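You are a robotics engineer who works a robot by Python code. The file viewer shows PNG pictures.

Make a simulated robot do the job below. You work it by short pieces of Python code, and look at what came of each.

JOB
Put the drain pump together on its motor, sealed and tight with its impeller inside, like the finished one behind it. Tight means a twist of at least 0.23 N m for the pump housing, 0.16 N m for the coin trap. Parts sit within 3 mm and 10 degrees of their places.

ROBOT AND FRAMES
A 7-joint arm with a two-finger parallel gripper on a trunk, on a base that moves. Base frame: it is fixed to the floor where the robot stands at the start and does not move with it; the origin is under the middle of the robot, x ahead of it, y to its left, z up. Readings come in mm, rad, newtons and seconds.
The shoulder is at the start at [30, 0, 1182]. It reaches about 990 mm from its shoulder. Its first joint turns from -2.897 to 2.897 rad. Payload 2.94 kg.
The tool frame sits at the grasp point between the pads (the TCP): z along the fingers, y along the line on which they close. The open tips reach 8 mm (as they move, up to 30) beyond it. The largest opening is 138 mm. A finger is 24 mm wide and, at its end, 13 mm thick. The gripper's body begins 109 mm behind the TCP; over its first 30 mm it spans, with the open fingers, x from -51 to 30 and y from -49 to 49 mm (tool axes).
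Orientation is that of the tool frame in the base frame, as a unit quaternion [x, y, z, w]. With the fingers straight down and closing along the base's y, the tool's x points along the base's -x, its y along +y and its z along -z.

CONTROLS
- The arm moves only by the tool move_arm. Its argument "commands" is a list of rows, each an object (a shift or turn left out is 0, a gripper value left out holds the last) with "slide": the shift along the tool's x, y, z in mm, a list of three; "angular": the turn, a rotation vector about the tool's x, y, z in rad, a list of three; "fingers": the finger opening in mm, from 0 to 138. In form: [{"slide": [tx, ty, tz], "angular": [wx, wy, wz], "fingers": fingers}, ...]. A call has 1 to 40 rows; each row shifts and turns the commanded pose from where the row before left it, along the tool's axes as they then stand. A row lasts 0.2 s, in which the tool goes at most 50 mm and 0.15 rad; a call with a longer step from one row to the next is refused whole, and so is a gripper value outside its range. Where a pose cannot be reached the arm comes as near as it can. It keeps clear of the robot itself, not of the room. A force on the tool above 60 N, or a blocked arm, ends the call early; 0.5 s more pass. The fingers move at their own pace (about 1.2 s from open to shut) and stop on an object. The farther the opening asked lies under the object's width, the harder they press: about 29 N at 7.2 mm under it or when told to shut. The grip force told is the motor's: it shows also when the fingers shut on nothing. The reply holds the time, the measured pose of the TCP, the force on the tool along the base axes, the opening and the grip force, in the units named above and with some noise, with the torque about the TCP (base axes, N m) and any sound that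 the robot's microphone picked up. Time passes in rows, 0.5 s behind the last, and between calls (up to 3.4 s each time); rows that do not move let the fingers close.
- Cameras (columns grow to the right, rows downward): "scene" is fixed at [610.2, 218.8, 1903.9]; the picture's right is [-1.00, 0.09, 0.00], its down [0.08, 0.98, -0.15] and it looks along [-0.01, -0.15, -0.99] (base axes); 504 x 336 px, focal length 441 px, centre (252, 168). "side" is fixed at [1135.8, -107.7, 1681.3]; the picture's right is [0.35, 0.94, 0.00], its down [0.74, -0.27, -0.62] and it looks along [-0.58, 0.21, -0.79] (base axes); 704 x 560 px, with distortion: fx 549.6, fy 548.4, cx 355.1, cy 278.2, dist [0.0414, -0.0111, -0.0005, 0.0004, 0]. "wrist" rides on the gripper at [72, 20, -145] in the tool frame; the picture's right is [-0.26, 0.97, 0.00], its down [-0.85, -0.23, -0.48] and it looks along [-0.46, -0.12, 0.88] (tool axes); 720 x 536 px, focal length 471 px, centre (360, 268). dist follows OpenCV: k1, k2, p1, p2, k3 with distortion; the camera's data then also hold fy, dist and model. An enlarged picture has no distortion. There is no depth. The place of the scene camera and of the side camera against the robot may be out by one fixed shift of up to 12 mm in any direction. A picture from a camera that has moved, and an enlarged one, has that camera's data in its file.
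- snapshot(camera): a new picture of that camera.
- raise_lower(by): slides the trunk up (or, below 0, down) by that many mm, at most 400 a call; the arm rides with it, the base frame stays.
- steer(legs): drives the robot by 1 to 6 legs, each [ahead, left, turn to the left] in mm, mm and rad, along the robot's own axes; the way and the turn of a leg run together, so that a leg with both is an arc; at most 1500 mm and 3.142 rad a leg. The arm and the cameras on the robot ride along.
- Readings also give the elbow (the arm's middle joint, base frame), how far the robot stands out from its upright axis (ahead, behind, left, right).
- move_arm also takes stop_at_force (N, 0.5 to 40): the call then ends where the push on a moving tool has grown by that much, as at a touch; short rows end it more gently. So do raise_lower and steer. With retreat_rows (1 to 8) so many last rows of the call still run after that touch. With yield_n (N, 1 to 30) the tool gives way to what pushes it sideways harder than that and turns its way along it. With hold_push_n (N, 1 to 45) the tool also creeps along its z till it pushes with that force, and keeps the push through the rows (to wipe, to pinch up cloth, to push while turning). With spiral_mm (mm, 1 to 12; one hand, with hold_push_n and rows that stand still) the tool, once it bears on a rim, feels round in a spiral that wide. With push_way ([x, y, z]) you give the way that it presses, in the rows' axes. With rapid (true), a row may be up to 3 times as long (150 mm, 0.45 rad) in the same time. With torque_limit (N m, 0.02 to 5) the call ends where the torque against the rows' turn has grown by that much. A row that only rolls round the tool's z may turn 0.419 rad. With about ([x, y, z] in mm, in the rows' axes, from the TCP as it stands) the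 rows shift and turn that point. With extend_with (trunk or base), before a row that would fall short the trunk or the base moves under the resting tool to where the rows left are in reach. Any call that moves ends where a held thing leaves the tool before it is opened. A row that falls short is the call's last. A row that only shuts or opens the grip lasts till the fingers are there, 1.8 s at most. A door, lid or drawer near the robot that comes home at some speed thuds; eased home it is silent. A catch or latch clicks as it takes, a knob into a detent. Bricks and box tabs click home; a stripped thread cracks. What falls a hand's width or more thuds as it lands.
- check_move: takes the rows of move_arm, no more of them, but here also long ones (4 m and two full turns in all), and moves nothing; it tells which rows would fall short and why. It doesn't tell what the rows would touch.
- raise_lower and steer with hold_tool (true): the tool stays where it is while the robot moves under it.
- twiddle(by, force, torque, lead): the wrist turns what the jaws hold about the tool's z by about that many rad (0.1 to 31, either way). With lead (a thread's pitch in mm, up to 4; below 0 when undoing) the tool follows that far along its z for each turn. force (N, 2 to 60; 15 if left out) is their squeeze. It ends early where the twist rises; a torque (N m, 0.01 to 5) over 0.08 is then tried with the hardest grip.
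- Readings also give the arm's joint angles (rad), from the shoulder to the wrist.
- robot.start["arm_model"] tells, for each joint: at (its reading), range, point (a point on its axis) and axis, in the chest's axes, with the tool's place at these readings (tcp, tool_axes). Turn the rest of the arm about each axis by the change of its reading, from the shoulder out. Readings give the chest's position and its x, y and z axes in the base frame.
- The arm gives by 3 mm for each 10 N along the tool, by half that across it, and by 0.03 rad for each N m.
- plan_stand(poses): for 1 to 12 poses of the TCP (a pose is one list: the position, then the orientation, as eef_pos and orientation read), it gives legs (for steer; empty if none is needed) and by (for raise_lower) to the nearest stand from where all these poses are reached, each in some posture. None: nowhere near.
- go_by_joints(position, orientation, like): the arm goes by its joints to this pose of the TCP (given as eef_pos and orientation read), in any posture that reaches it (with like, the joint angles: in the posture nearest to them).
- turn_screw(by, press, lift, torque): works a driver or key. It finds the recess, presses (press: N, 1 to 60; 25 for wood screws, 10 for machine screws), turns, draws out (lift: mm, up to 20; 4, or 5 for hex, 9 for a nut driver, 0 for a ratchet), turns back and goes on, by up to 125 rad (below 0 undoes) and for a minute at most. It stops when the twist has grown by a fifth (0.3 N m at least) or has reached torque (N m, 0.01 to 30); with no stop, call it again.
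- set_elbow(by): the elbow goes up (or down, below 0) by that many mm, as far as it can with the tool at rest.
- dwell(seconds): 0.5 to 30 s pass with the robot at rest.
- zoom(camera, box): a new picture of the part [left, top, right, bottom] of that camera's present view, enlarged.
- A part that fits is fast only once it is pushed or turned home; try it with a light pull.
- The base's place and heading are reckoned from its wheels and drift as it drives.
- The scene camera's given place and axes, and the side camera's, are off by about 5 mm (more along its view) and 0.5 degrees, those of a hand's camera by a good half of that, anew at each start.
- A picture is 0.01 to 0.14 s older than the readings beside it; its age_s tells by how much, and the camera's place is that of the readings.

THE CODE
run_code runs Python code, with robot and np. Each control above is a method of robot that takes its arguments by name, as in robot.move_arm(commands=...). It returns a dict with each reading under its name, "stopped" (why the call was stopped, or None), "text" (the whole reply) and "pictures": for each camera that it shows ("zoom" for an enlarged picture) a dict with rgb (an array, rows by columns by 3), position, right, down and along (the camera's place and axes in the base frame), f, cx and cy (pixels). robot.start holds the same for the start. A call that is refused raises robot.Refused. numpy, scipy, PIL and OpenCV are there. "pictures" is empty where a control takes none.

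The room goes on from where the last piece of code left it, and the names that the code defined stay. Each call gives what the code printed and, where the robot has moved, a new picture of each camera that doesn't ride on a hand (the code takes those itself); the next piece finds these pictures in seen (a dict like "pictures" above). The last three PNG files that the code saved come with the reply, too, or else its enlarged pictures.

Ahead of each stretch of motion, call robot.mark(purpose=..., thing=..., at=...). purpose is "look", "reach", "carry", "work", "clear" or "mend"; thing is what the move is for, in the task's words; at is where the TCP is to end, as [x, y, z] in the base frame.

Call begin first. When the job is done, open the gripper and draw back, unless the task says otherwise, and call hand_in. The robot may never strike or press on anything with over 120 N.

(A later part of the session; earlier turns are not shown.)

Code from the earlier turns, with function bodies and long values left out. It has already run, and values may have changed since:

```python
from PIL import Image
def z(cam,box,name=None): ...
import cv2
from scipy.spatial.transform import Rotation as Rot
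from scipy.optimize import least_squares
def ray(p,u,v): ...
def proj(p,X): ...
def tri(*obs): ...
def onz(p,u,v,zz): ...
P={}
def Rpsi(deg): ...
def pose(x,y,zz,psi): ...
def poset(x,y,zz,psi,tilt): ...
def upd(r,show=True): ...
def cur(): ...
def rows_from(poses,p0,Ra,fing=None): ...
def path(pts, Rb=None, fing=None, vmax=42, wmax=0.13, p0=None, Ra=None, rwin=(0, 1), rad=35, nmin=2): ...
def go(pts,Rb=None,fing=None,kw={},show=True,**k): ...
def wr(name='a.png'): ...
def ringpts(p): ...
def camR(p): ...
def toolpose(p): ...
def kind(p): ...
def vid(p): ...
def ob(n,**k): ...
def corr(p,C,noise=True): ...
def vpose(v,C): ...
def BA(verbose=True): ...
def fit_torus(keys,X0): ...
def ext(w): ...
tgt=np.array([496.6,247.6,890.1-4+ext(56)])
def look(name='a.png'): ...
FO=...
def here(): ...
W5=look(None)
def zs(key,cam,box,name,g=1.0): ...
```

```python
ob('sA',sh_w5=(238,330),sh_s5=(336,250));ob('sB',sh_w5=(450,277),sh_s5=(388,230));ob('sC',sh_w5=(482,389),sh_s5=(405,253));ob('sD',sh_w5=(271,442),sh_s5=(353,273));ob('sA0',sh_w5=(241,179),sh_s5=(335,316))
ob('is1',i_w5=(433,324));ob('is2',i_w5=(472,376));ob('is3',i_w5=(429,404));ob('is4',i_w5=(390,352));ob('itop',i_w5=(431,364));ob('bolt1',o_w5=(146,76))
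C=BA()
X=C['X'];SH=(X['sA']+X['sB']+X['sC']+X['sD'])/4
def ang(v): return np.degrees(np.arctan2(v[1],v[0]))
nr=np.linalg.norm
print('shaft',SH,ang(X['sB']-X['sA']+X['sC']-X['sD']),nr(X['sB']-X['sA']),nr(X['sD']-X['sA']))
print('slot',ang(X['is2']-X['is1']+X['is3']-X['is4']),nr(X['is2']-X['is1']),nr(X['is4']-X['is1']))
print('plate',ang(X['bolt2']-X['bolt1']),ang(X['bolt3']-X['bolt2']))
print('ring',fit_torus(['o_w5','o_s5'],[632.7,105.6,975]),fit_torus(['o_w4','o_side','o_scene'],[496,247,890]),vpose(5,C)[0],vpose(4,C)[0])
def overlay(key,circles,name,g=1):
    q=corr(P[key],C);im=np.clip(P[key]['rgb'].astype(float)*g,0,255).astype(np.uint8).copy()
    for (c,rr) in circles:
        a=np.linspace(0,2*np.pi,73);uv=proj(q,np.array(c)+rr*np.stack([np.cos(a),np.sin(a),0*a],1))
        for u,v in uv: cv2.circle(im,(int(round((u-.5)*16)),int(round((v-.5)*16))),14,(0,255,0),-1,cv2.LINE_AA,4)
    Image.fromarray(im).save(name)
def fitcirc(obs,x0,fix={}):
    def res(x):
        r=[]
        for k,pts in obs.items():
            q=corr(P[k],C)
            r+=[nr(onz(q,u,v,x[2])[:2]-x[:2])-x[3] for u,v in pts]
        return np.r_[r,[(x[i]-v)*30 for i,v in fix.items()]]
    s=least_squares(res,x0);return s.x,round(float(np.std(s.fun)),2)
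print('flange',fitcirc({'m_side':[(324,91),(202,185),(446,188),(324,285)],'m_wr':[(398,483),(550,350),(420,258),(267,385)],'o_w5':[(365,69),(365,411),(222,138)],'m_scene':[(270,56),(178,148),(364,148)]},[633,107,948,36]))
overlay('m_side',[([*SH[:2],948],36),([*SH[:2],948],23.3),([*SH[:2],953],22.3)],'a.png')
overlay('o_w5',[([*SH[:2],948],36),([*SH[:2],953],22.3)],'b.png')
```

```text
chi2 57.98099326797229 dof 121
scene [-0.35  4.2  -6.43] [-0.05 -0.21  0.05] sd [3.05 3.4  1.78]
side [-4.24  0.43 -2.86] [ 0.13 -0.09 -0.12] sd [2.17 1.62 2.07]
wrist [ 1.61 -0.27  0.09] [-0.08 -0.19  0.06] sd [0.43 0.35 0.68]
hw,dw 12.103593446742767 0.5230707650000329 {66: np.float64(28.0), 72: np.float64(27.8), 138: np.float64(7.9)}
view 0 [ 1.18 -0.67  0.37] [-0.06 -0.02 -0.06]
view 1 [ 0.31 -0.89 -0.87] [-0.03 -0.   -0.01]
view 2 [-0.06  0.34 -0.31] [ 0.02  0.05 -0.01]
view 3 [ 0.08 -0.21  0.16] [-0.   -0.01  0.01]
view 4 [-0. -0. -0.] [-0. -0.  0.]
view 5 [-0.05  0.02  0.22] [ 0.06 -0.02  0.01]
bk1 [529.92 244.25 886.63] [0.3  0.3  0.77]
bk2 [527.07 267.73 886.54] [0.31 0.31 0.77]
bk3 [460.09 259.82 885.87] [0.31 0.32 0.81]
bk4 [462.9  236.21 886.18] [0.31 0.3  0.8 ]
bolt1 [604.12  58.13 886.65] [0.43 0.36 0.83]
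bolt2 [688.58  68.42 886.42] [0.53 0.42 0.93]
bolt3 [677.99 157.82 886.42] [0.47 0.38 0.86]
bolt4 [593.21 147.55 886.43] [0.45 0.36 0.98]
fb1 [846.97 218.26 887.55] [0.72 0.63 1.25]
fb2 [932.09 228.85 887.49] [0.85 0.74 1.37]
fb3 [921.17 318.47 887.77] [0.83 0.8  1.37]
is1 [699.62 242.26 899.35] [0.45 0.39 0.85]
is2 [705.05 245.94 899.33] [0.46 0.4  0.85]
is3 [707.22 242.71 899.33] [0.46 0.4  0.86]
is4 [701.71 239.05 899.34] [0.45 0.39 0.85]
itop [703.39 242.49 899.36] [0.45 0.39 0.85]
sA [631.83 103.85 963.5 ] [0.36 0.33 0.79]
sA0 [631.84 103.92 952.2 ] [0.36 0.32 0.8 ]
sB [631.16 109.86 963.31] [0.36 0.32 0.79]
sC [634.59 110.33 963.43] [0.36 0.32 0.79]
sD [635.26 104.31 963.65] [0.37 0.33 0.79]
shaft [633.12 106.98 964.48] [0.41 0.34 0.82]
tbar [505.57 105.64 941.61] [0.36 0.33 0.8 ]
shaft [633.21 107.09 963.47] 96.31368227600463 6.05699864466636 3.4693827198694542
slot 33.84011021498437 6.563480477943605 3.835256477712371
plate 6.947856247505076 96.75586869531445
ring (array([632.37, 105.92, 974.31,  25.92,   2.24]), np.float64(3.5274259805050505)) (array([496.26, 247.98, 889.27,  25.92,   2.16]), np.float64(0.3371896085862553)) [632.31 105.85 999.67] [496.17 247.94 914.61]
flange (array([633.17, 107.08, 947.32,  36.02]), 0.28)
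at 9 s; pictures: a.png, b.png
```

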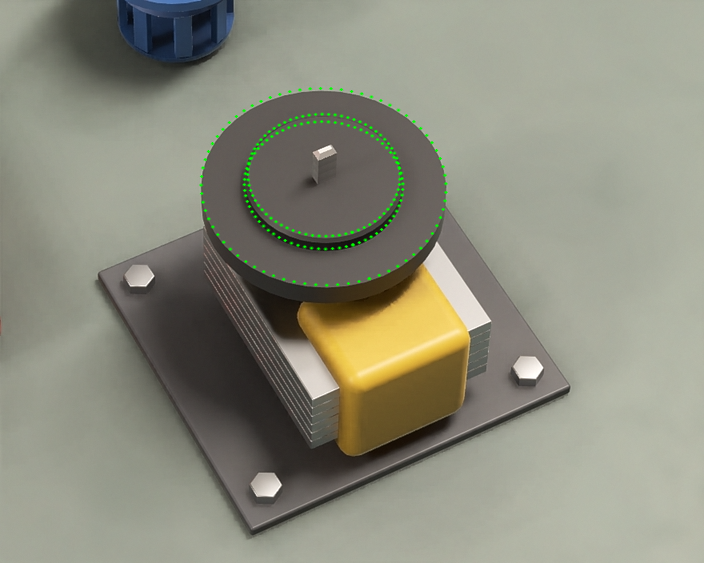

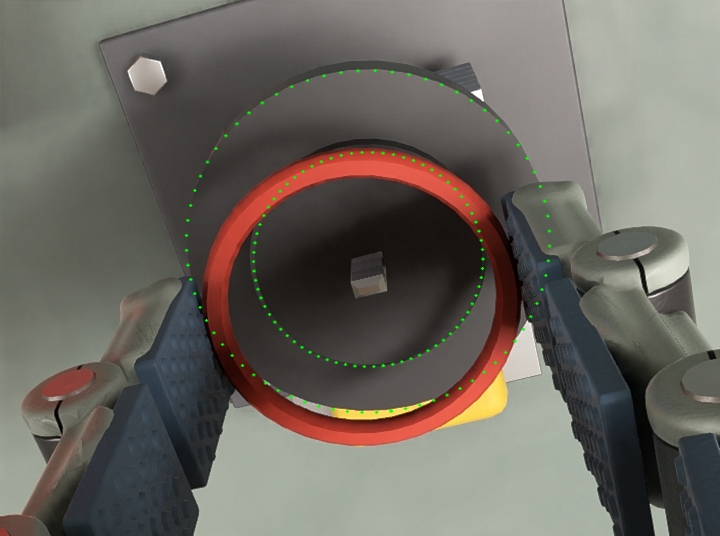

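```python
AX=np.array([633.2,107.1]);ZF=947.3
robot.mark(purpose='carry',thing='seal ring',at=[633.1,107.05,977.3])
r=go([[633.1,107.05,988],[633.1,107.05,977.3]],Rpsi(7),None,vmax=8,kw=dict(stop_at_force=4),**here())
W6=look(None)
P['o_w6']=z('wrist',[200,105,520,345],'a.png');P['o_s6']=z('side',[330,255,420,327],'b.png')
```

```text
time: 10.3
eef_pos: [632.0, 107.8, 977.6]
orientation: [-0.062, 0.998, 0.0, -0.001]
force: [-1.0, 0.6, 1.4]
ft_torque: [-0.02, 0.02, 0.0]
gripper_width: 56.1
grasp_force: 10.8
joint angles: [-0.126, 0.492, 0.134, 1.909, -0.093, 0.747, 0.188]
elbow: [379.5, 30.2, 1483.4]
joints allow a turn about the tool's z of: [3.665, -4.014]
trunk travel left (down, up): [-402.0, 52.0]
robot x, y, heading: [152.2, -1.4, -0.001]
stands out: [531.0, 283.0, 283.0, 283.0]
chest position: [153.8, -0.0, 1182.1]
chest axes: [[1.0, -0.0012, 0.0001], [0.0012, 1.0, 0.0], [-0.0001, 0.0, 1.0]]
view 6 cam-tool [633.35 106.42 977.97] eef [632.0, 107.8, 977.6] rot [ 7.   -0.12 -0.09] [ 7.11  0.11 -0.01]
at 10 s; pictures: scene, side, a.png, b.png
```

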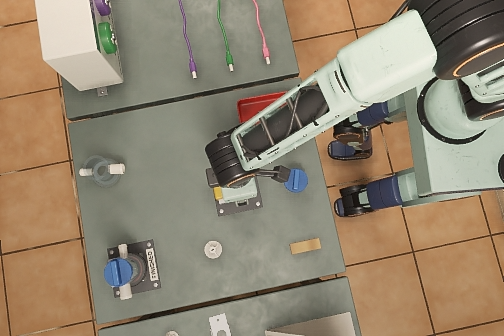

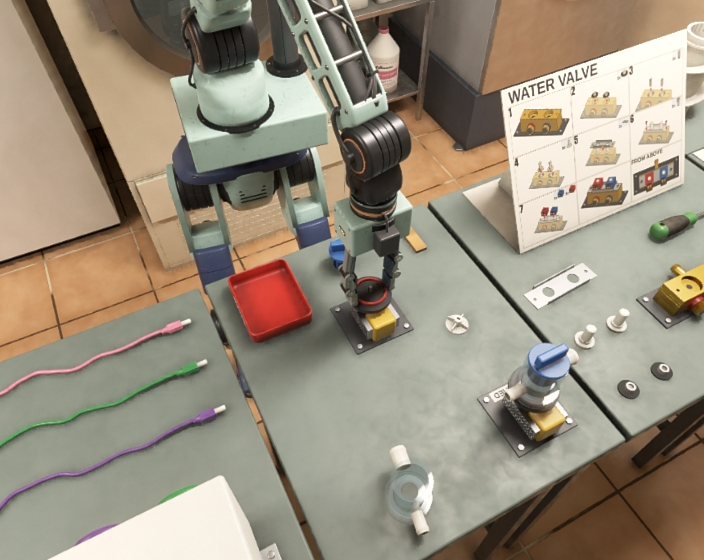

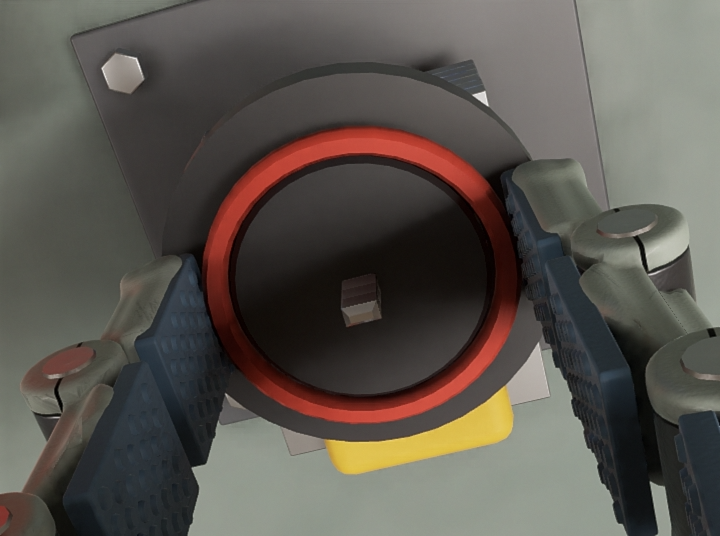

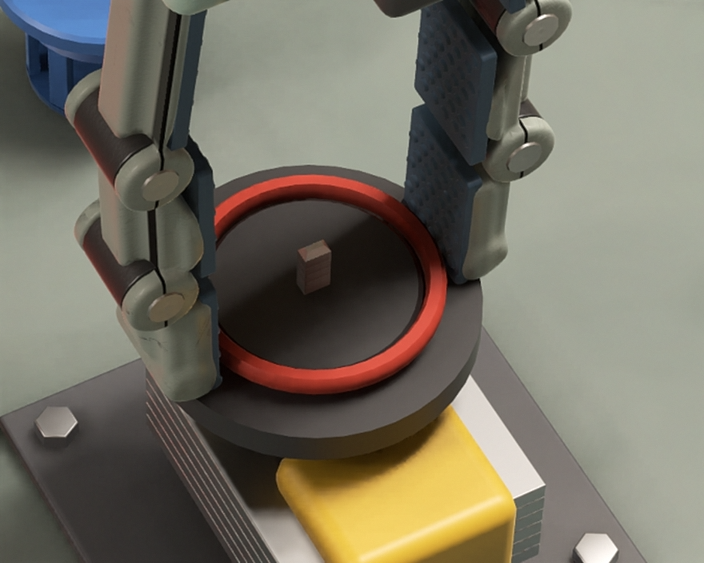

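```python
print('vane top',tri((corr(P['i_side'],C),235,202),(corr(P['i_w5'],C),268,160),(corr(P['i_w2'],C),249,214)))
print('disc',fitcirc({'i_side':[(336,184),(204,290),(490,315),(357,421)],'i_w5':[(390,64),(108,320),(295,472),(575,220)],'i_w2':[(358,123),(531,240),(184,248)]},[703,242,882,20]))
robot.mark(purpose='clear',thing='seal ring',at=[633,107,1003])
r=upd(robot.move_arm(commands=[{'fingers':64},{'slide':[0,0,-6]},{'slide':[0,0,-12]},{'slide':[0,0,-12]}]),False)
robot.mark(purpose='reach',thing='impeller',at=[703.4,242.5,950])
r=go([[703.4,242.5,1008],[703.4,242.5,950]],Rpsi(-56.2),30,rad=60,vmax=36,**here())
W7=look('c.png')
P['i_w7']=z('wrist',[260,130,460,280],'a.png');P['o_s7']=z('side',[330,260,410,324],'b.png')
```

```text
vane top (array([687.6 , 232.03, 890.08]), [0.09391230167111436, 0.11583587770404855, 0.02610635395001616])
disc (array([703.48, 242.51, 882.41,  19.59]), 0.06)
time: 14.5
eef_pos: [704.3, 241.3, 949.9]
orientation: [0.474, 0.881, -0.001, 0.002]
force: [-0.6, 0.8, 0.5]
ft_torque: [0.03, -0.01, -0.01]
gripper_width: 30.2
grasp_force: 0.1
joint angles: [-0.503, 0.784, -0.096, 1.461, 0.08, 0.901, 1.37]
elbow: [427.5, 128.6, 1416.5]
joints allow a turn about the tool's z of: [2.094, -5.061]
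trunk travel left (down, up): [-402.0, 52.0]
robot x, y, heading: [152.2, -1.4, -0.001]
stands out: [605.0, 283.0, 335.0, 283.0]
chest position: [153.7, -0.1, 1182.0]
chest axes: [[1.0, -0.0012, 0.0001], [0.0012, 1.0, 0.0002], [-0.0001, -0.0002, 1.0]]
view 7 cam-tool [704.44 240.58 951.57] eef [704.3, 241.3, 949.9] rot [-56.61  -0.23  -0.38] [-56.56  -0.15  -0.21]
at 14 s; pictures: scene, side, c.png, a.png, b.png
```

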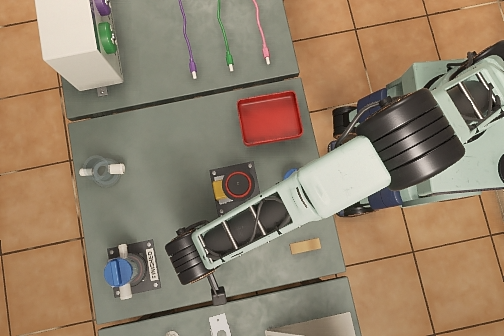

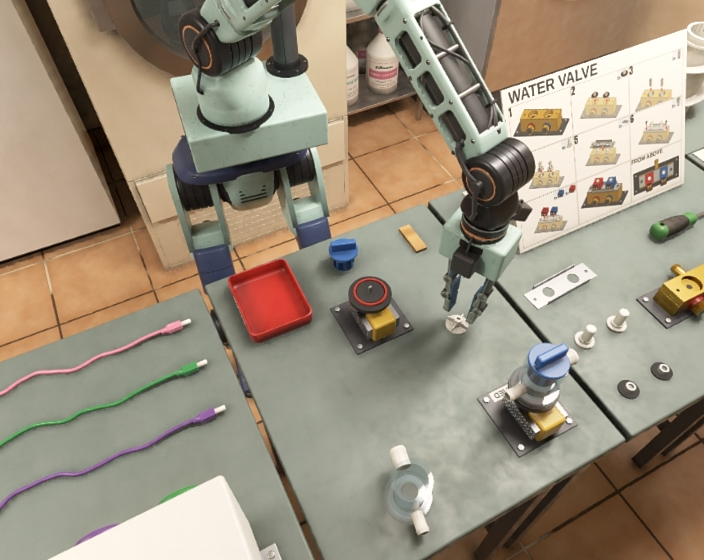

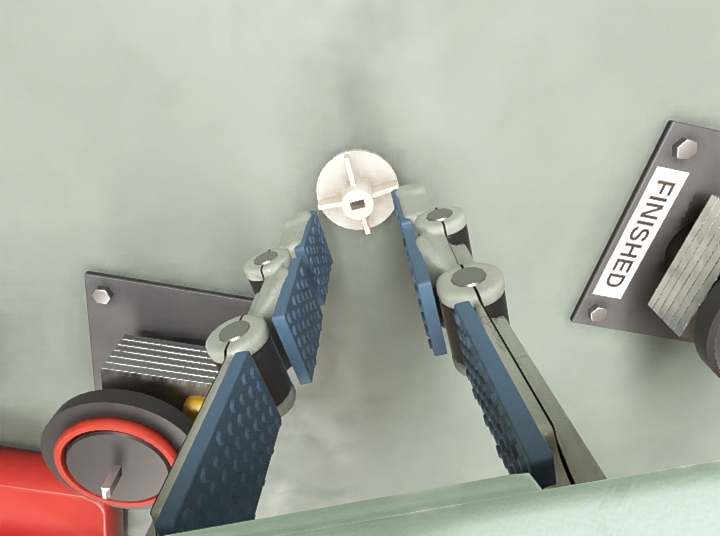

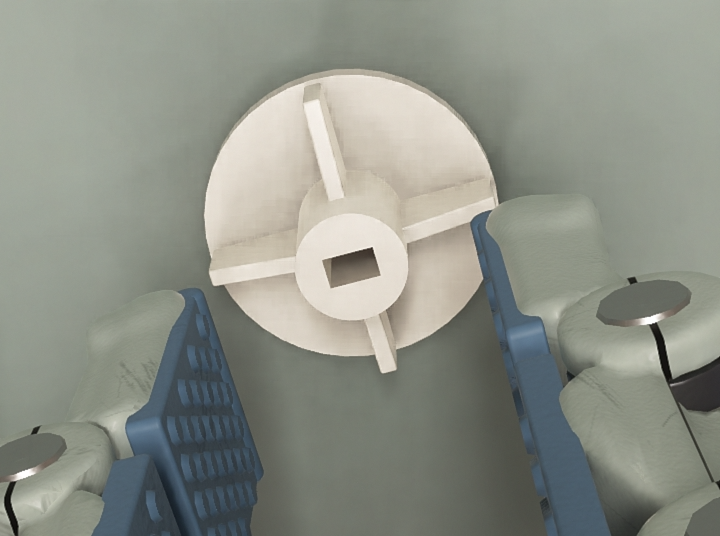

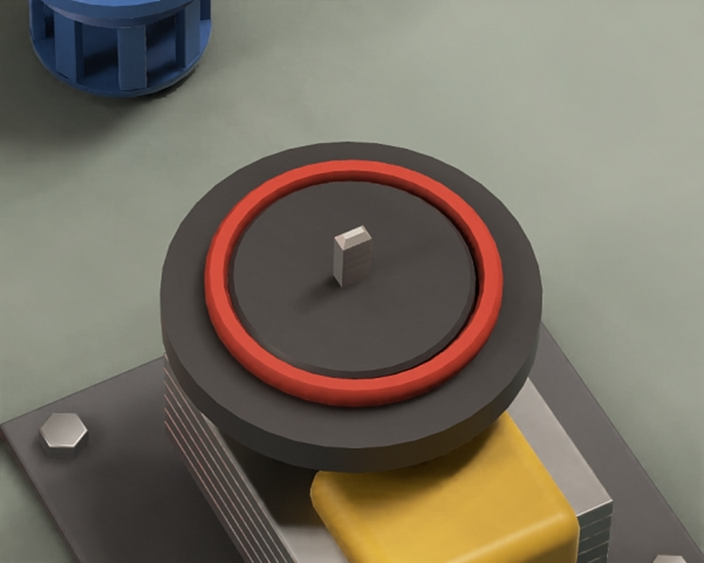

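```python
ob('is1',i_w7=(323,260));ob('is2',i_w7=(373,247));ob('is3',i_w7=(381,275));ob('is4',i_w7=(331,289));ob('itop',i_w7=(351.7,267))
FO+=[(7,'i_w7',30,1,-1,201,288),(7,'i_w7',30,1,1,471,217)]
zs('o_w7','wrist',[20,370,220,520],'a.png');zs('o_sc7','scene',[210,163,270,203],'b.png');zs('i_s7','side',[425,285,500,345],'c.png');P['W7']=W7
ob('bolt4',W7=(101.5,297));ob('fb1',W7=(599,315));
C=BA()
print('ring',fit_torus(['o_s7','o_sc7'],[633,107,950]))
print(vpose(7,C)[0])
```

```text
chi2 67.12972561882843 dof 138
scene [ 0.06  4.2  -7.78] [-0.07 -0.17 -0.04] sd [2.87 3.38 1.5 ]
side [-5.85  0.44 -3.69] [ 0.08 -0.09 -0.2 ] sd [1.93 1.55 1.83]
wrist [ 1.5  -0.06  0.12] [-0.04 -0.16  0.14] sd [0.38 0.32 0.67]
hw,dw 12.071158531742626 0.47527960145542875 {30: np.float64(29.6), 66: np.float64(27.9), 72: np.float64(27.7), 138: np.float64(7.9)}
view 0 [ 1.28 -0.17  0.35] [-0.07 -0.02 -0.04]
view 1 [ 0.15 -0.64 -0.92] [-0.02  0.01 -0.  ]
view 2 [ 0.02  0.12 -0.25] [ 0.01  0.04 -0.02]
view 3 [ 0.14 -0.49  0.29] [-0.01 -0.01  0.  ]
view 4 [ 0.  0. -0.] [ 0. -0. -0.]
view 5 [-0.28 -0.19  0.25] [ 0.06 -0.02  0.01]
view 6 [ 0. -0. -0.] [-0. -0.  0.]
view 7 [ 0.1   0.65 -0.18] [ 0.01 -0.   -0.02]
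bk1 [529.87 243.92 886.9 ] [0.26 0.27 0.75]
bk2 [527.05 267.36 886.78] [0.27 0.28 0.75]
bk3 [460.16 259.57 886.09] [0.3  0.3  0.79]
bk4 [462.93 235.98 886.43] [0.29 0.29 0.77]
bolt1 [603.69  57.96 887.13] [0.35 0.32 0.8 ]
bolt2 [688.02  68.14 886.86] [0.4  0.36 0.89]
bolt3 [677.58 157.39 886.81] [0.35 0.32 0.82]
bolt4 [592.94 147.25 886.83] [0.34 0.31 0.84]
fb1 [846.31 217.59 887.65] [0.52 0.49 0.98]
fb2 [931.31 227.94 887.76] [0.63 0.63 1.29]
fb3 [920.55 317.42 887.99] [0.63 0.66 1.29]
is1 [699.31 241.68 899.62] [0.31 0.3  0.81]
is2 [704.71 245.31 899.65] [0.31 0.3  0.82]
is3 [706.85 242.09 899.65] [0.32 0.31 0.82]
is4 [701.39 238.44 899.65] [0.31 0.3  0.81]
itop [703.05 241.9  899.64] [0.31 0.3  0.81]
sA [631.46 103.64 963.83] [0.29 0.29 0.76]
sA0 [631.47 103.7  952.56] [0.29 0.29 0.77]
sB [630.81 109.65 963.65] [0.29 0.29 0.76]
sC [634.23 110.11 963.76] [0.29 0.29 0.76]
sD [634.89 104.1  963.98] [0.29 0.29 0.76]
shaft [632.75 106.76 964.79] [0.33 0.31 0.79]
tbar [505.4  105.6  941.94] [0.33 0.31 0.78]
ring (array([632.48, 107.46, 950.4 ,  25.92,   2.22]), np.float64(0.19899839169572614))
[704.54 241.23 951.38]
at 14 s; pictures: a.png, b.png, c.png
```

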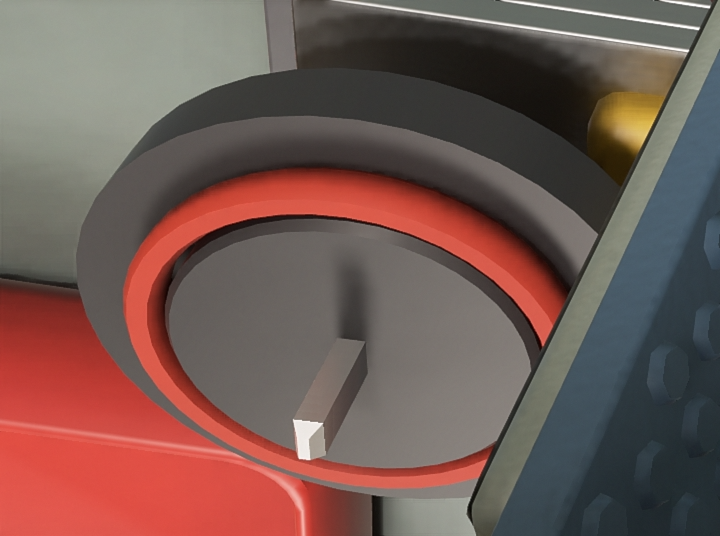

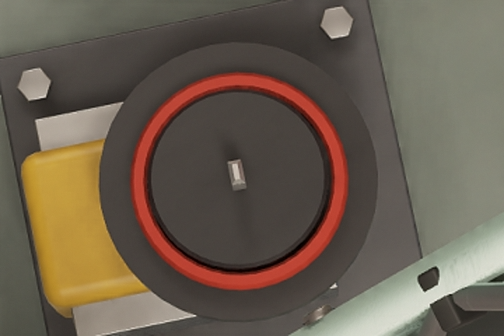

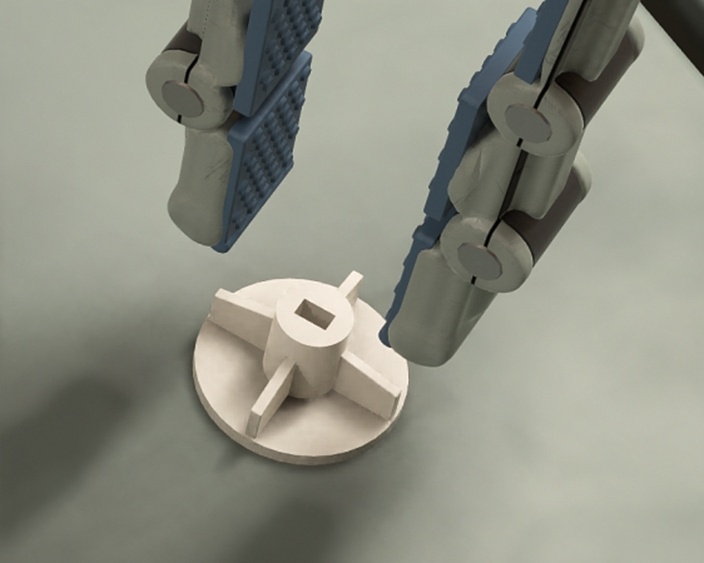

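```python
T7,Rt7=vpose(7,C);it=C['X']['itop']
tgt=np.array([it[0],it[1],920.9])
robot.mark(purpose='reach',thing='impeller',at=tgt.tolist())
r=go([tgt+[0,0,14],tgt],Rpsi(-56.2),22,p0=T7,Ra=Rot.from_matrix(Rt7),vmax=14)
W8=look(None)
zs('i_w8','wrist',[270,150,460,292],'a.png');zs('i_s8','side',[425,290,495,346],'b.png')
```

```text
time: 15.8
eef_pos: [702.8, 242.9, 922.4]
orientation: [0.47, 0.883, 0.002, 0.0]
force: [-0.4, 0.2, 2.7]
ft_torque: [0.0, 0.06, -0.01]
gripper_width: 21.9
grasp_force: 0.0
joint angles: [-0.496, 0.826, -0.087, 1.477, 0.089, 0.838, 1.354]
elbow: [439.8, 135.1, 1399.3]
joints allow a turn about the tool's z of: [2.269, -5.061]
trunk travel left (down, up): [-402.0, 52.0]
robot x, y, heading: [152.2, -1.4, -0.001]
stands out: [604.0, 283.0, 335.0, 283.0]
chest position: [153.6, -0.0, 1182.1]
chest axes: [[1.0, -0.0013, 0.0002], [0.0013, 1.0, 0.0001], [-0.0002, -0.0001, 1.0]]
view 8 cam-tool [702.68 241.19 921.47] eef [702.8, 242.9, 922.4] rot [-56.13  -0.24   0.1 ] [-56.05  -0.11   0.2 ]
at 16 s; pictures: scene, side, a.png, b.png
```

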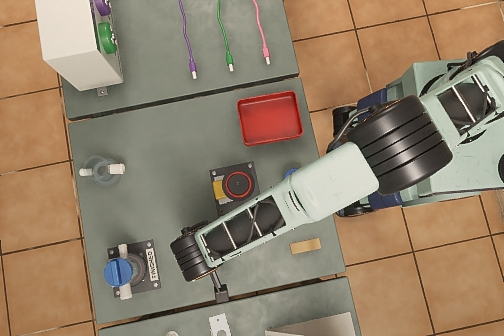

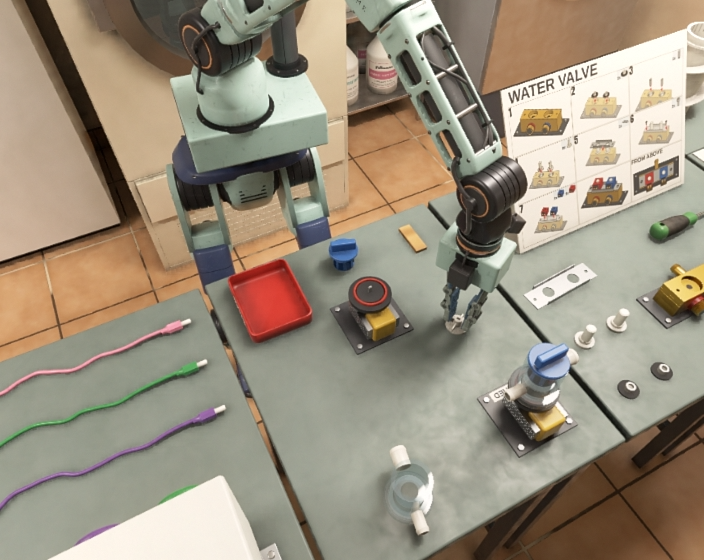

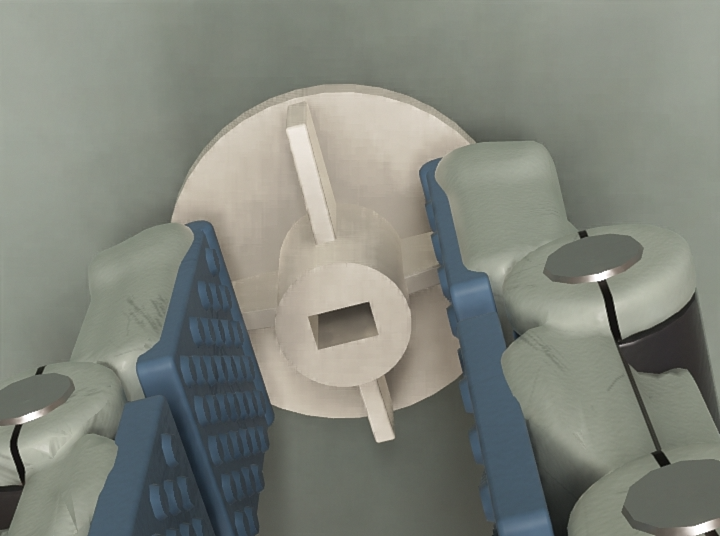

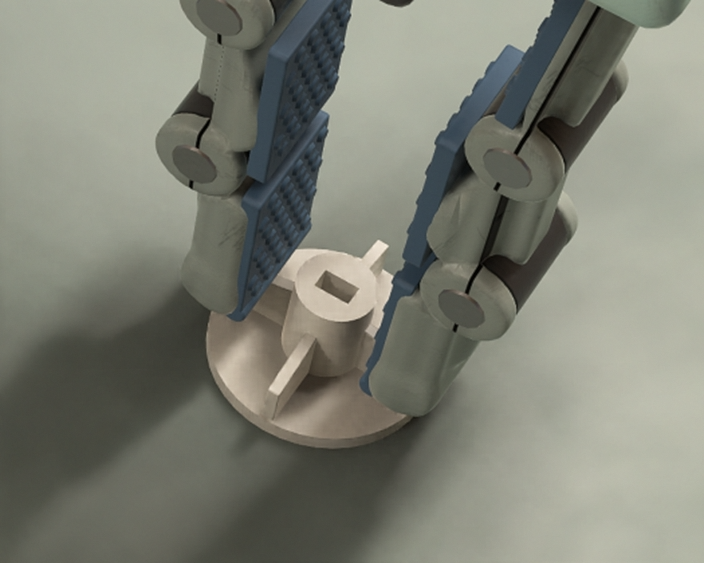

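```python
ob('is1',i_w8=(309,317));ob('is2',i_w8=(370,301));ob('is3',i_w8=(379,334));ob('is4',i_w8=(318,350))
robot.mark(purpose='reach',thing='impeller',at=[703,241.8,922.2])
r=upd(robot.move_arm(commands=[{'slide':[0,0.3,-1.3],'fingers':18},{'fingers':6}]))
W9=look(None)
zs('i_w9','wrist',[300,170,430,267],'a.png');zs('i_s9','side',[425,290,495,346],'b.png')
```

```text
time: 16.5
eef_pos: [702.7, 242.9, 922.9]
orientation: [0.47, 0.882, 0.002, 0.001]
force: [0.8, 0.1, 0.1]
ft_torque: [-0.04, -0.01, -0.01]
gripper_width: 14.1
grasp_force: 26.3
joint angles: [-0.496, 0.824, -0.087, 1.478, 0.089, 0.838, 1.354]
elbow: [439.8, 135.1, 1399.3]
joints allow a turn about the tool's z of: [2.269, -5.061]
trunk travel left (down, up): [-402.0, 52.0]
robot x, y, heading: [152.2, -1.4, -0.001]
stands out: [604.0, 283.0, 335.0, 283.0]
chest position: [153.8, 0.1, 1182.0]
chest axes: [[1.0, -0.0012, 0.0], [0.0012, 1.0, 0.0], [0.0, 0.0, 1.0]]
view 9 cam-tool [702.65 241.16 921.99] eef [702.7, 242.9, 922.9] rot [-56.14  -0.24   0.09] [-56.1   -0.21   0.15]
at 17 s; pictures: scene, side, a.png, b.png
```

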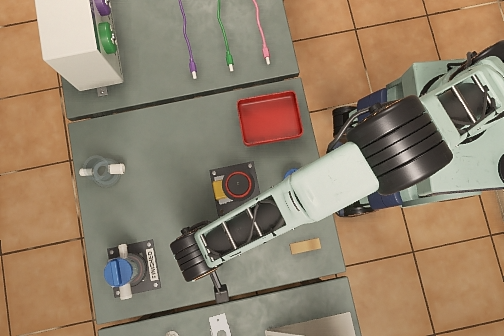

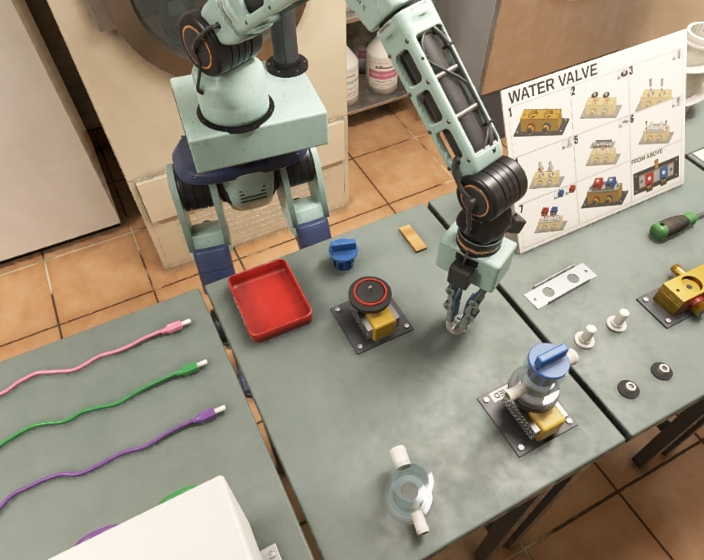

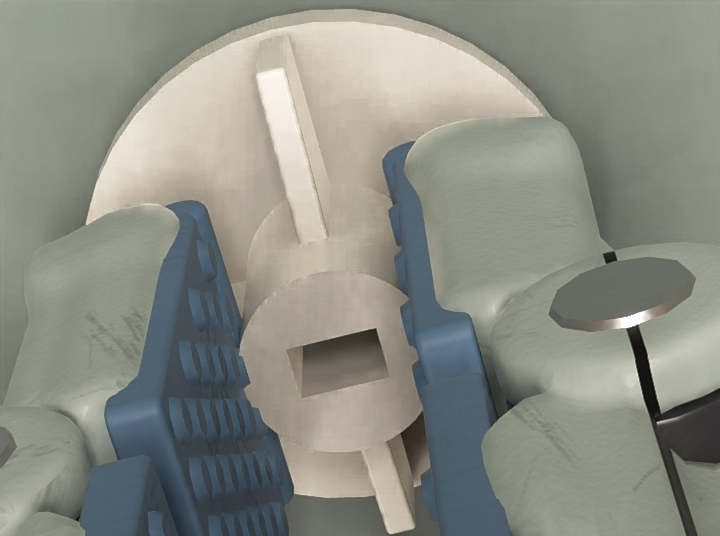

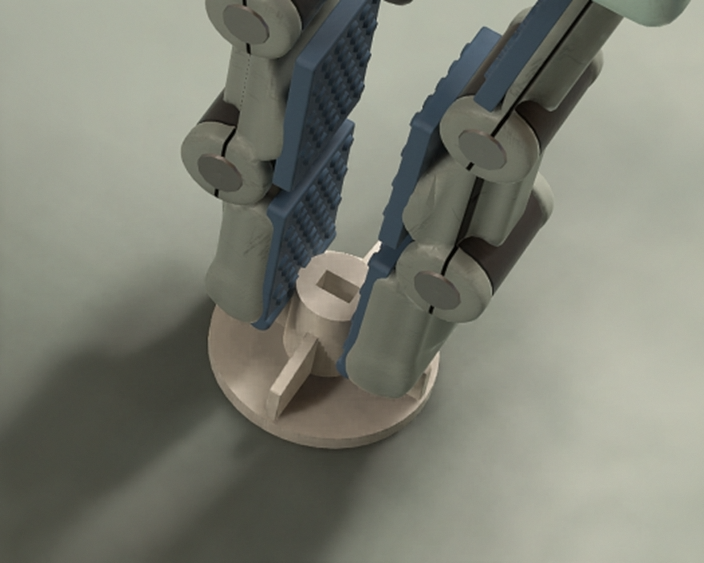

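```python
X=C['X'];SH=(X['sA']+X['sB']+X['sC']+X['sD'])/4;print(SH)
robot.mark(purpose='carry',thing='impeller',at=[SH[0],SH[1],1012])
r=go([[702.7,241.2,1030],[SH[0],SH[1],1030],[SH[0],SH[1],1013]],Rpsi(6.8),None,rad=50,vmax=36,rwin=(0.05,0.92),**here())
W10=look('c.png')
zs('i_w10','wrist',[300,170,430,267],'a.png');zs('i_s10','side',[340,255,410,311],'b.png');zs('m_w10','wrist',[230,30,480,217],None)
```

```text
[632.84 106.88 963.81]
time: 19.3
eef_pos: [633.6, 109.1, 1012.5]
orientation: [-0.062, 0.998, -0.001, -0.003]
force: [0.0, 0.4, 0.0]
ft_torque: [-0.02, -0.02, -0.01]
gripper_width: 14.1
grasp_force: 26.4
joint angles: [-0.138, 0.433, 0.122, 1.878, -0.07, 0.84, 0.173]
elbow: [363.0, 28.6, 1494.6]
joints allow a turn about the tool's z of: [3.665, -4.014]
trunk travel left (down, up): [-402.0, 52.0]
robot x, y, heading: [152.2, -1.4, -0.001]
stands out: [532.0, 283.0, 283.0, 283.0]
chest position: [153.8, 0.1, 1182.0]
chest axes: [[1.0, -0.0012, 0.0], [0.0012, 1.0, 0.0], [0.0, 0.0, 1.0]]
view 10 cam-tool [ 634.08  107.99 1012.94] eef [633.6, 109.1, 1012.5] rot [ 6.88  0.06 -0.08] [ 7.11  0.34 -0.14]
at 19 s; pictures: scene, side, c.png, a.png, b.png
```

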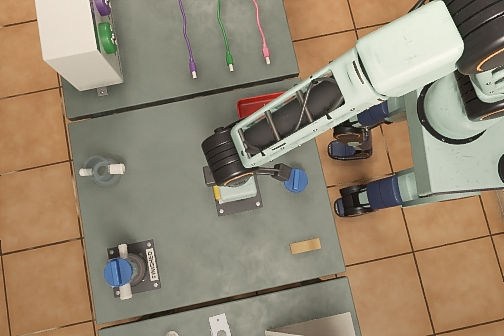

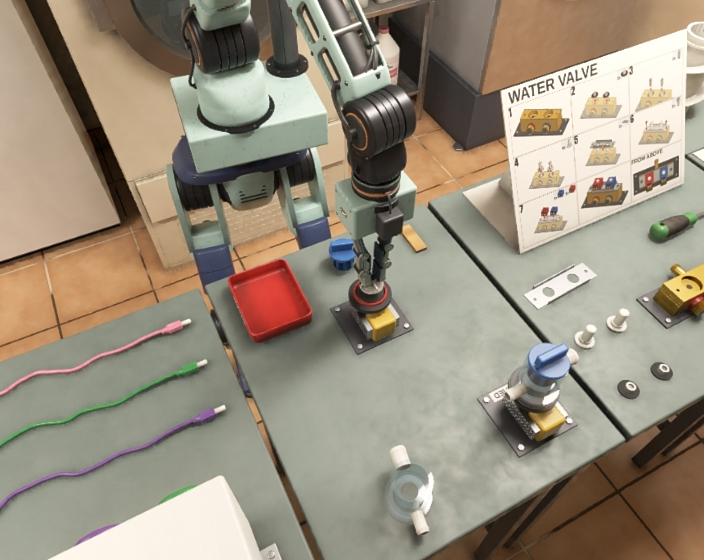

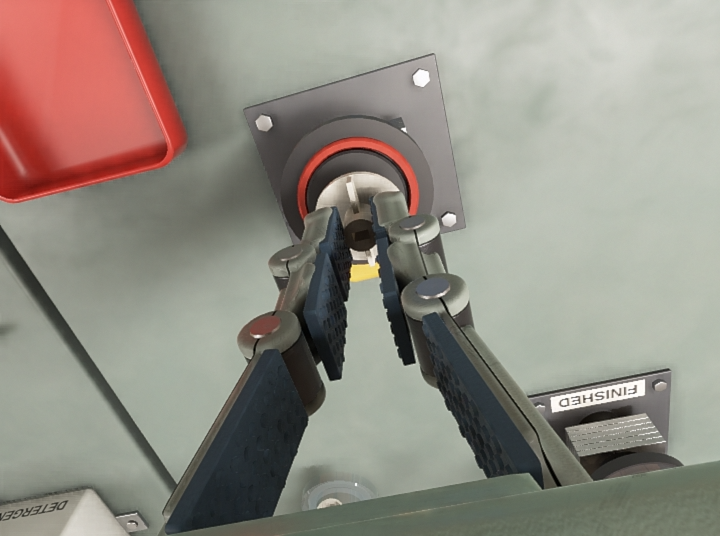

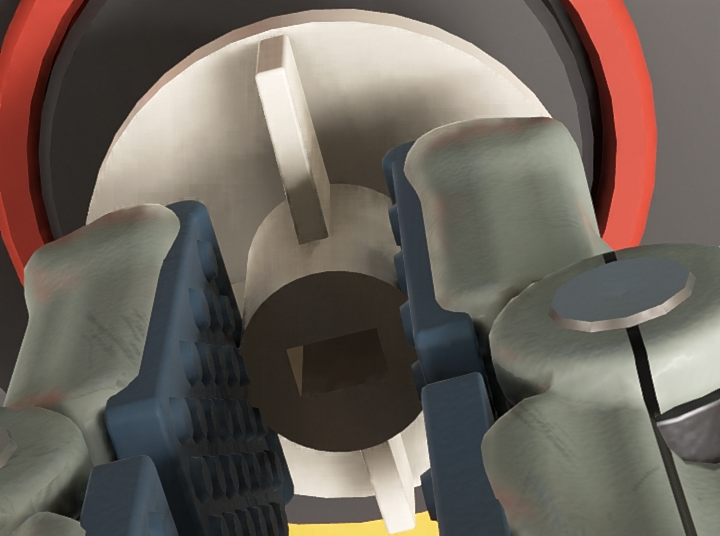

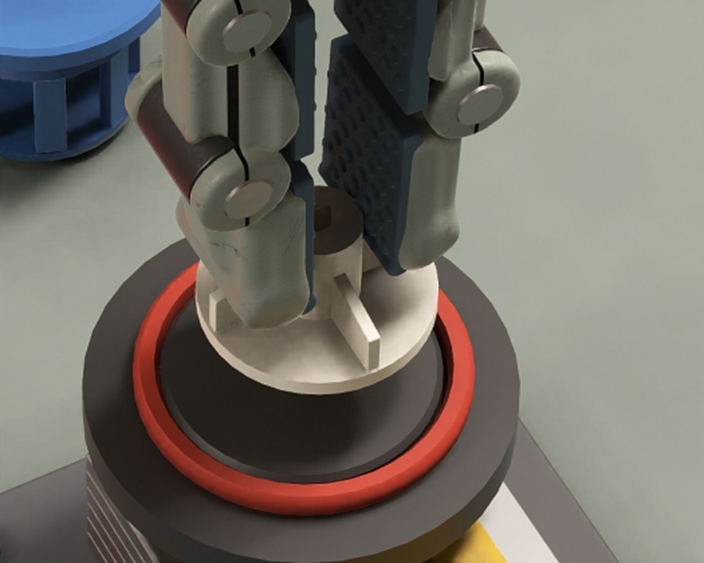

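```python
Image.fromarray(P['m_w10']['rgb']).save('a.png')
for n in ('bolt1','bolt4','bolt3'): print(n,proj(corr(P['m_w10'],C),X[n]))
d=fitcirc({'i_w10':[(345,22),(200,57),(125,128),(490,63),(350,497),(89,210)],'i_s10':[(320,382),(439,290),(196,280),(400,358),(240,358)]},[634,108,973,19.6]);print('disc',d)
h=fitcirc({'i_w10':[(335,271),(335,451),(244,350),(400,296)],'i_s10':[(364,220),(325,254),(325,186)]},[634,108,990,7]);print('hub',h)
q=corr(P['i_w10'],C);sl=np.array([onz(q,u,v,h[0][2]) for u,v in [(287,350),(376,328),(389,376),(299,399)]]);print(sl.mean(0),ang(sl[1]-sl[0]+sl[2]-sl[3]))
print('flange',fitcirc({'m_side':[(324,91),(202,185),(446,188),(324,285)],'m_wr':[(398,483),(550,350),(420,258),(267,385)],'o_w5':[(365,69),(365,411),(222,138)],'m_scene':[(270,56),(178,148),(364,148)]},[633,107,948,36]))
overlay('m_w10',[([*SH[:2],947.6],36),([*SH[:2],952.6],22.3),(X['bolt1'],4),(X['bolt4'],4)],'a.png')
overlay('i_s10',[([*SH[:2],947.6],36),([*SH[:2],952.6],22.3),(d[0][:3],19.6)],'b.png')
overlay('o_w7',[([*SH[:2],947.6],36),([*SH[:2],952.6],22.3),([632.5,107.5,949.6],28),([632.5,107.5,949.6],24)],'c.png')
```

```text
bolt1 [[ 99.6  262.23]]
bolt4 [[552.18 131.6 ]]
bolt3 [[632.05 540.78]]
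disc (array([633.8 , 108.49, 974.51,  19.5 ]), 0.15)
hub (array([633.88, 108.33, 991.47,   6.91]), 0.19)
[633.74 108.03 991.47] 97.01669995900156
flange (array([632.79, 106.85, 947.65,  35.96]), 0.28)
at 19 s; pictures: a.png, b.png, c.png
```

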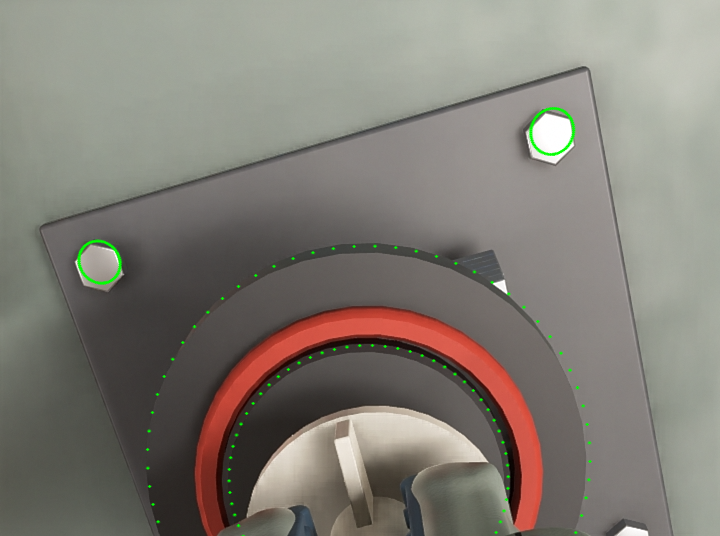

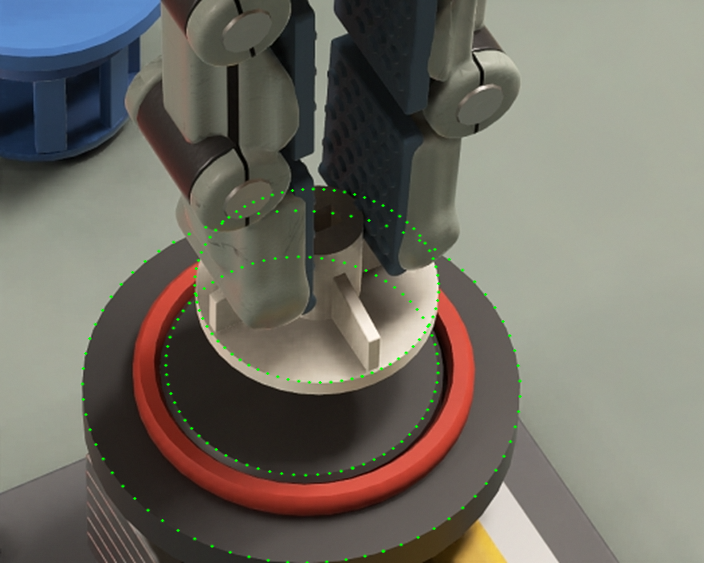

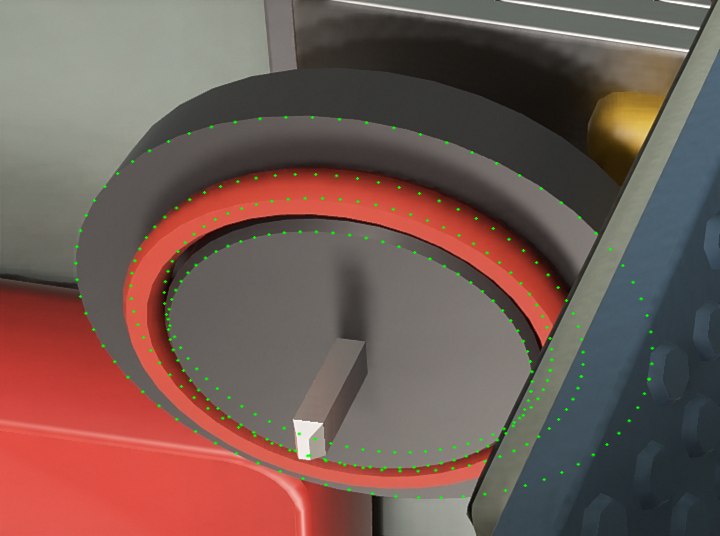

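```python
ZF=947.65;AX=np.array([632.82,106.87])
def register(v,pts=[],circ=[]):
    # refine one wrist view's pose from known points and horizontal circles
    def res(d):
        C['v'][v]=d;r=[]
        for k,Xw,u,vv in pts:
            q=corr(P[k],C);dep=(Xw-q['position'])@q['along'];r+=list((proj(q,Xw)[0]-(u,vv))*dep/q['f']/.2)
        for k,c,rr,uvs in circ:
            q=corr(P[k],C);r+=[(nr(onz(q,u,vv,c[2])[:2]-c[:2])-rr)/.2 for u,vv in uvs]
        return np.r_[r,d/np.array([.8,.8,.8,.002,.002,.002])]
    s=least_squares(res,np.zeros(6),x_scale='jac');C['v'][v]=s.x;print('reg',v,s.x[:3],np.degrees(s.x[3:]),'rms',np.std(s.fun).round(2),'TCP',vpose(v,C)[0])
register(10,[('m_w10',X['bolt1'],98,268),('m_w10',X['bolt4'],549.5,139)],[('m_w10',np.r_[AX,ZF],36,[(365,253),(147,460),(586,460)]),('m_w10',np.r_[AX,ZF+5],22.3,[(368,351)]),('i_w10',np.r_[AX,ZF+5],22.3,[(50,170),(582,160)])])
d=fitcirc({'i_w10':[(345,22),(200,57),(125,128),(490,63),(350,497),(89,210)],'i_s10':[(320,382),(439,290),(196,280),(400,358),(240,358)]},[634,108,973,19.6]);print('disc',d)
h=fitcirc({'i_w10':[(335,271),(335,451),(244,350),(400,296)],'i_s10':[(364,220),(325,254),(325,186)]},[634,108,990,7]);print('hub',h)
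q=corr(P['i_w10'],C);sl=np.array([onz(q,u,v,h[0][2]) for u,v in [(287,350),(376,328),(389,376),(299,399)]]);print(sl.mean(0),ang(sl[1]-sl[0]+sl[2]-sl[3]))
```

```text
reg 10 [-1.    0.55  0.62] [0.03 0.07 0.03] rms 0.62 TCP [ 633.08  108.54 1013.55]
disc (array([633.26, 108.82, 973.78,  19.57]), 0.09)
hub (array([633.4 , 108.69, 990.75,   6.9 ]), 0.13)
[633.32 108.5  990.75] 97.02739231693332
at 19 s; pictures: none, as the robot has not moved
```

```python
def rel(d,n=1,fing=None,**kw):
    Ra=here()['Ra'];row={'slide':(Ra.inv().apply(np.array(d,float))/n).tolist()}
    if fing is not None: row['fingers']=fing
    return [dict(row) for _ in range(n)]
robot.mark(purpose='carry',thing='impeller',at=[AX[0],AX[1],996])
r=upd(robot.move_arm(commands=rel([-0.5,-2.1,-2])+rel([0,0,-2.5])))
W11=look(None)
zs('m_w11','wrist',[230,30,480,217],None);zs('i_w11','wrist',[300,170,430,267],'c.png');zs('i_s11','side',[340,255,410,311],None)
overlay('m_w11',[([*AX,ZF],36),([*AX,ZF+5],22.3),(X['bolt1'],4),(X['bolt4'],4)],'a.png')
overlay('i_s11',[([*AX,969.3],19.6)],'b.png')
```

```text
time: 20.0
eef_pos: [632.4, 104.9, 1008.3]
orientation: [-0.061, 0.998, 0.0, -0.003]
force: [-0.6, -0.5, -0.4]
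ft_torque: [-0.02, -0.01, 0.02]
gripper_width: 14.1
grasp_force: 26.0
joint angles: [-0.133, 0.438, 0.122, 1.887, -0.07, 0.826, 0.168]
elbow: [365.3, 29.4, 1490.7]
joints allow a turn about the tool's z of: [3.84, -4.014]
trunk travel left (down, up): [-402.0, 52.0]
robot x, y, heading: [152.2, -1.4, -0.001]
stands out: [532.0, 283.0, 283.0, 283.0]
chest position: [153.9, 0.1, 1182.0]
chest axes: [[1.0, -0.0012, -0.0001], [0.0012, 1.0, 0.0], [0.0001, 0.0, 1.0]]
view 11 cam-tool [ 634.77  105.43 1007.57] eef [632.4, 104.9, 1008.3] rot [ 6.92  0.11 -0.04] [ 7.    0.34 -0.02]
at 20 s; pictures: scene, side, c.png, a.png, b.png
```

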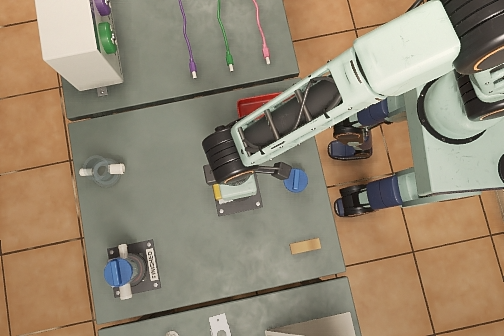

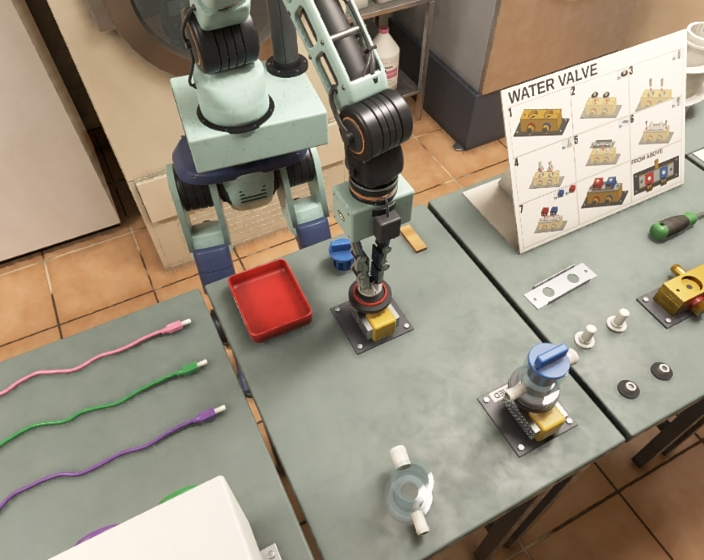

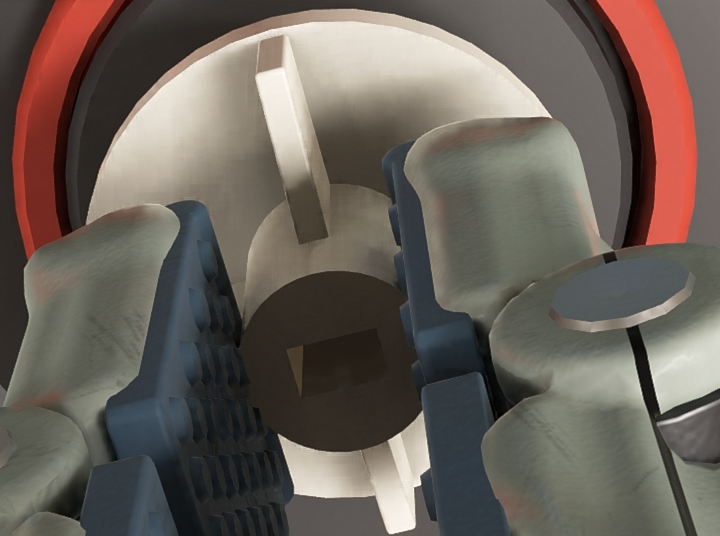

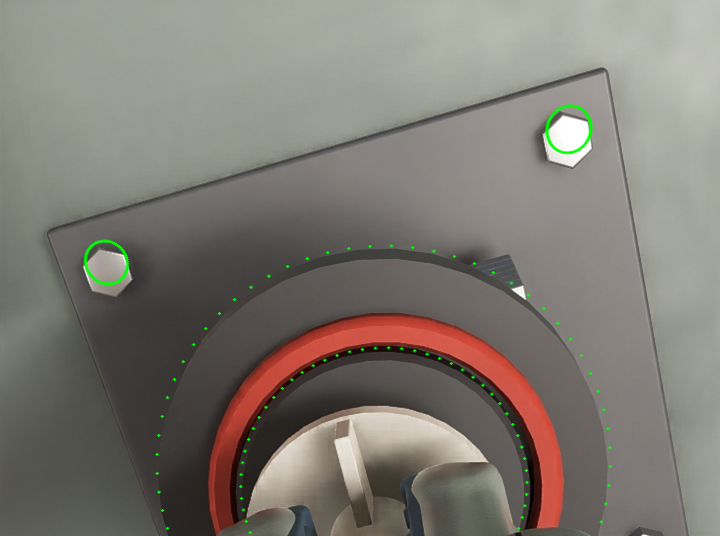

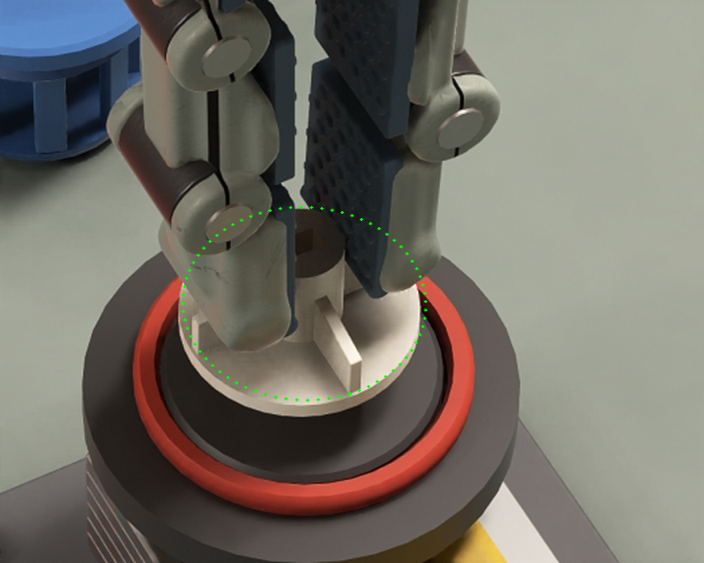

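```python
register(11,[('m_w11',X['bolt1'],107,274),('m_w11',X['bolt4'],567,142.5)],[('m_w11',np.r_[AX,ZF],36,[(385,259)]),('m_w11',np.r_[AX,ZF+5],22.3,[(385,360)]),('i_w11',np.r_[AX,ZF+5],22.3,[(78,185),(621,175)])])
DISC=[(345,22),(200,57),(125,128),(490,63),(350,497),(89,210)]
d=fitcirc({'i_w11':DISC,'i_s11':[(300,404),(420,312),(179,305)]},[634,108,973,19.6]);print('disc',d)
```

```text
reg 11 [-1.86  0.37  0.42] [0.04 0.11 0.  ] rms 0.83 TCP [ 632.9   105.81 1007.99]
disc (array([632.85, 106.04, 968.57,  19.49]), 0.08)
at 20 s; pictures: none, as the robot has not moved
```

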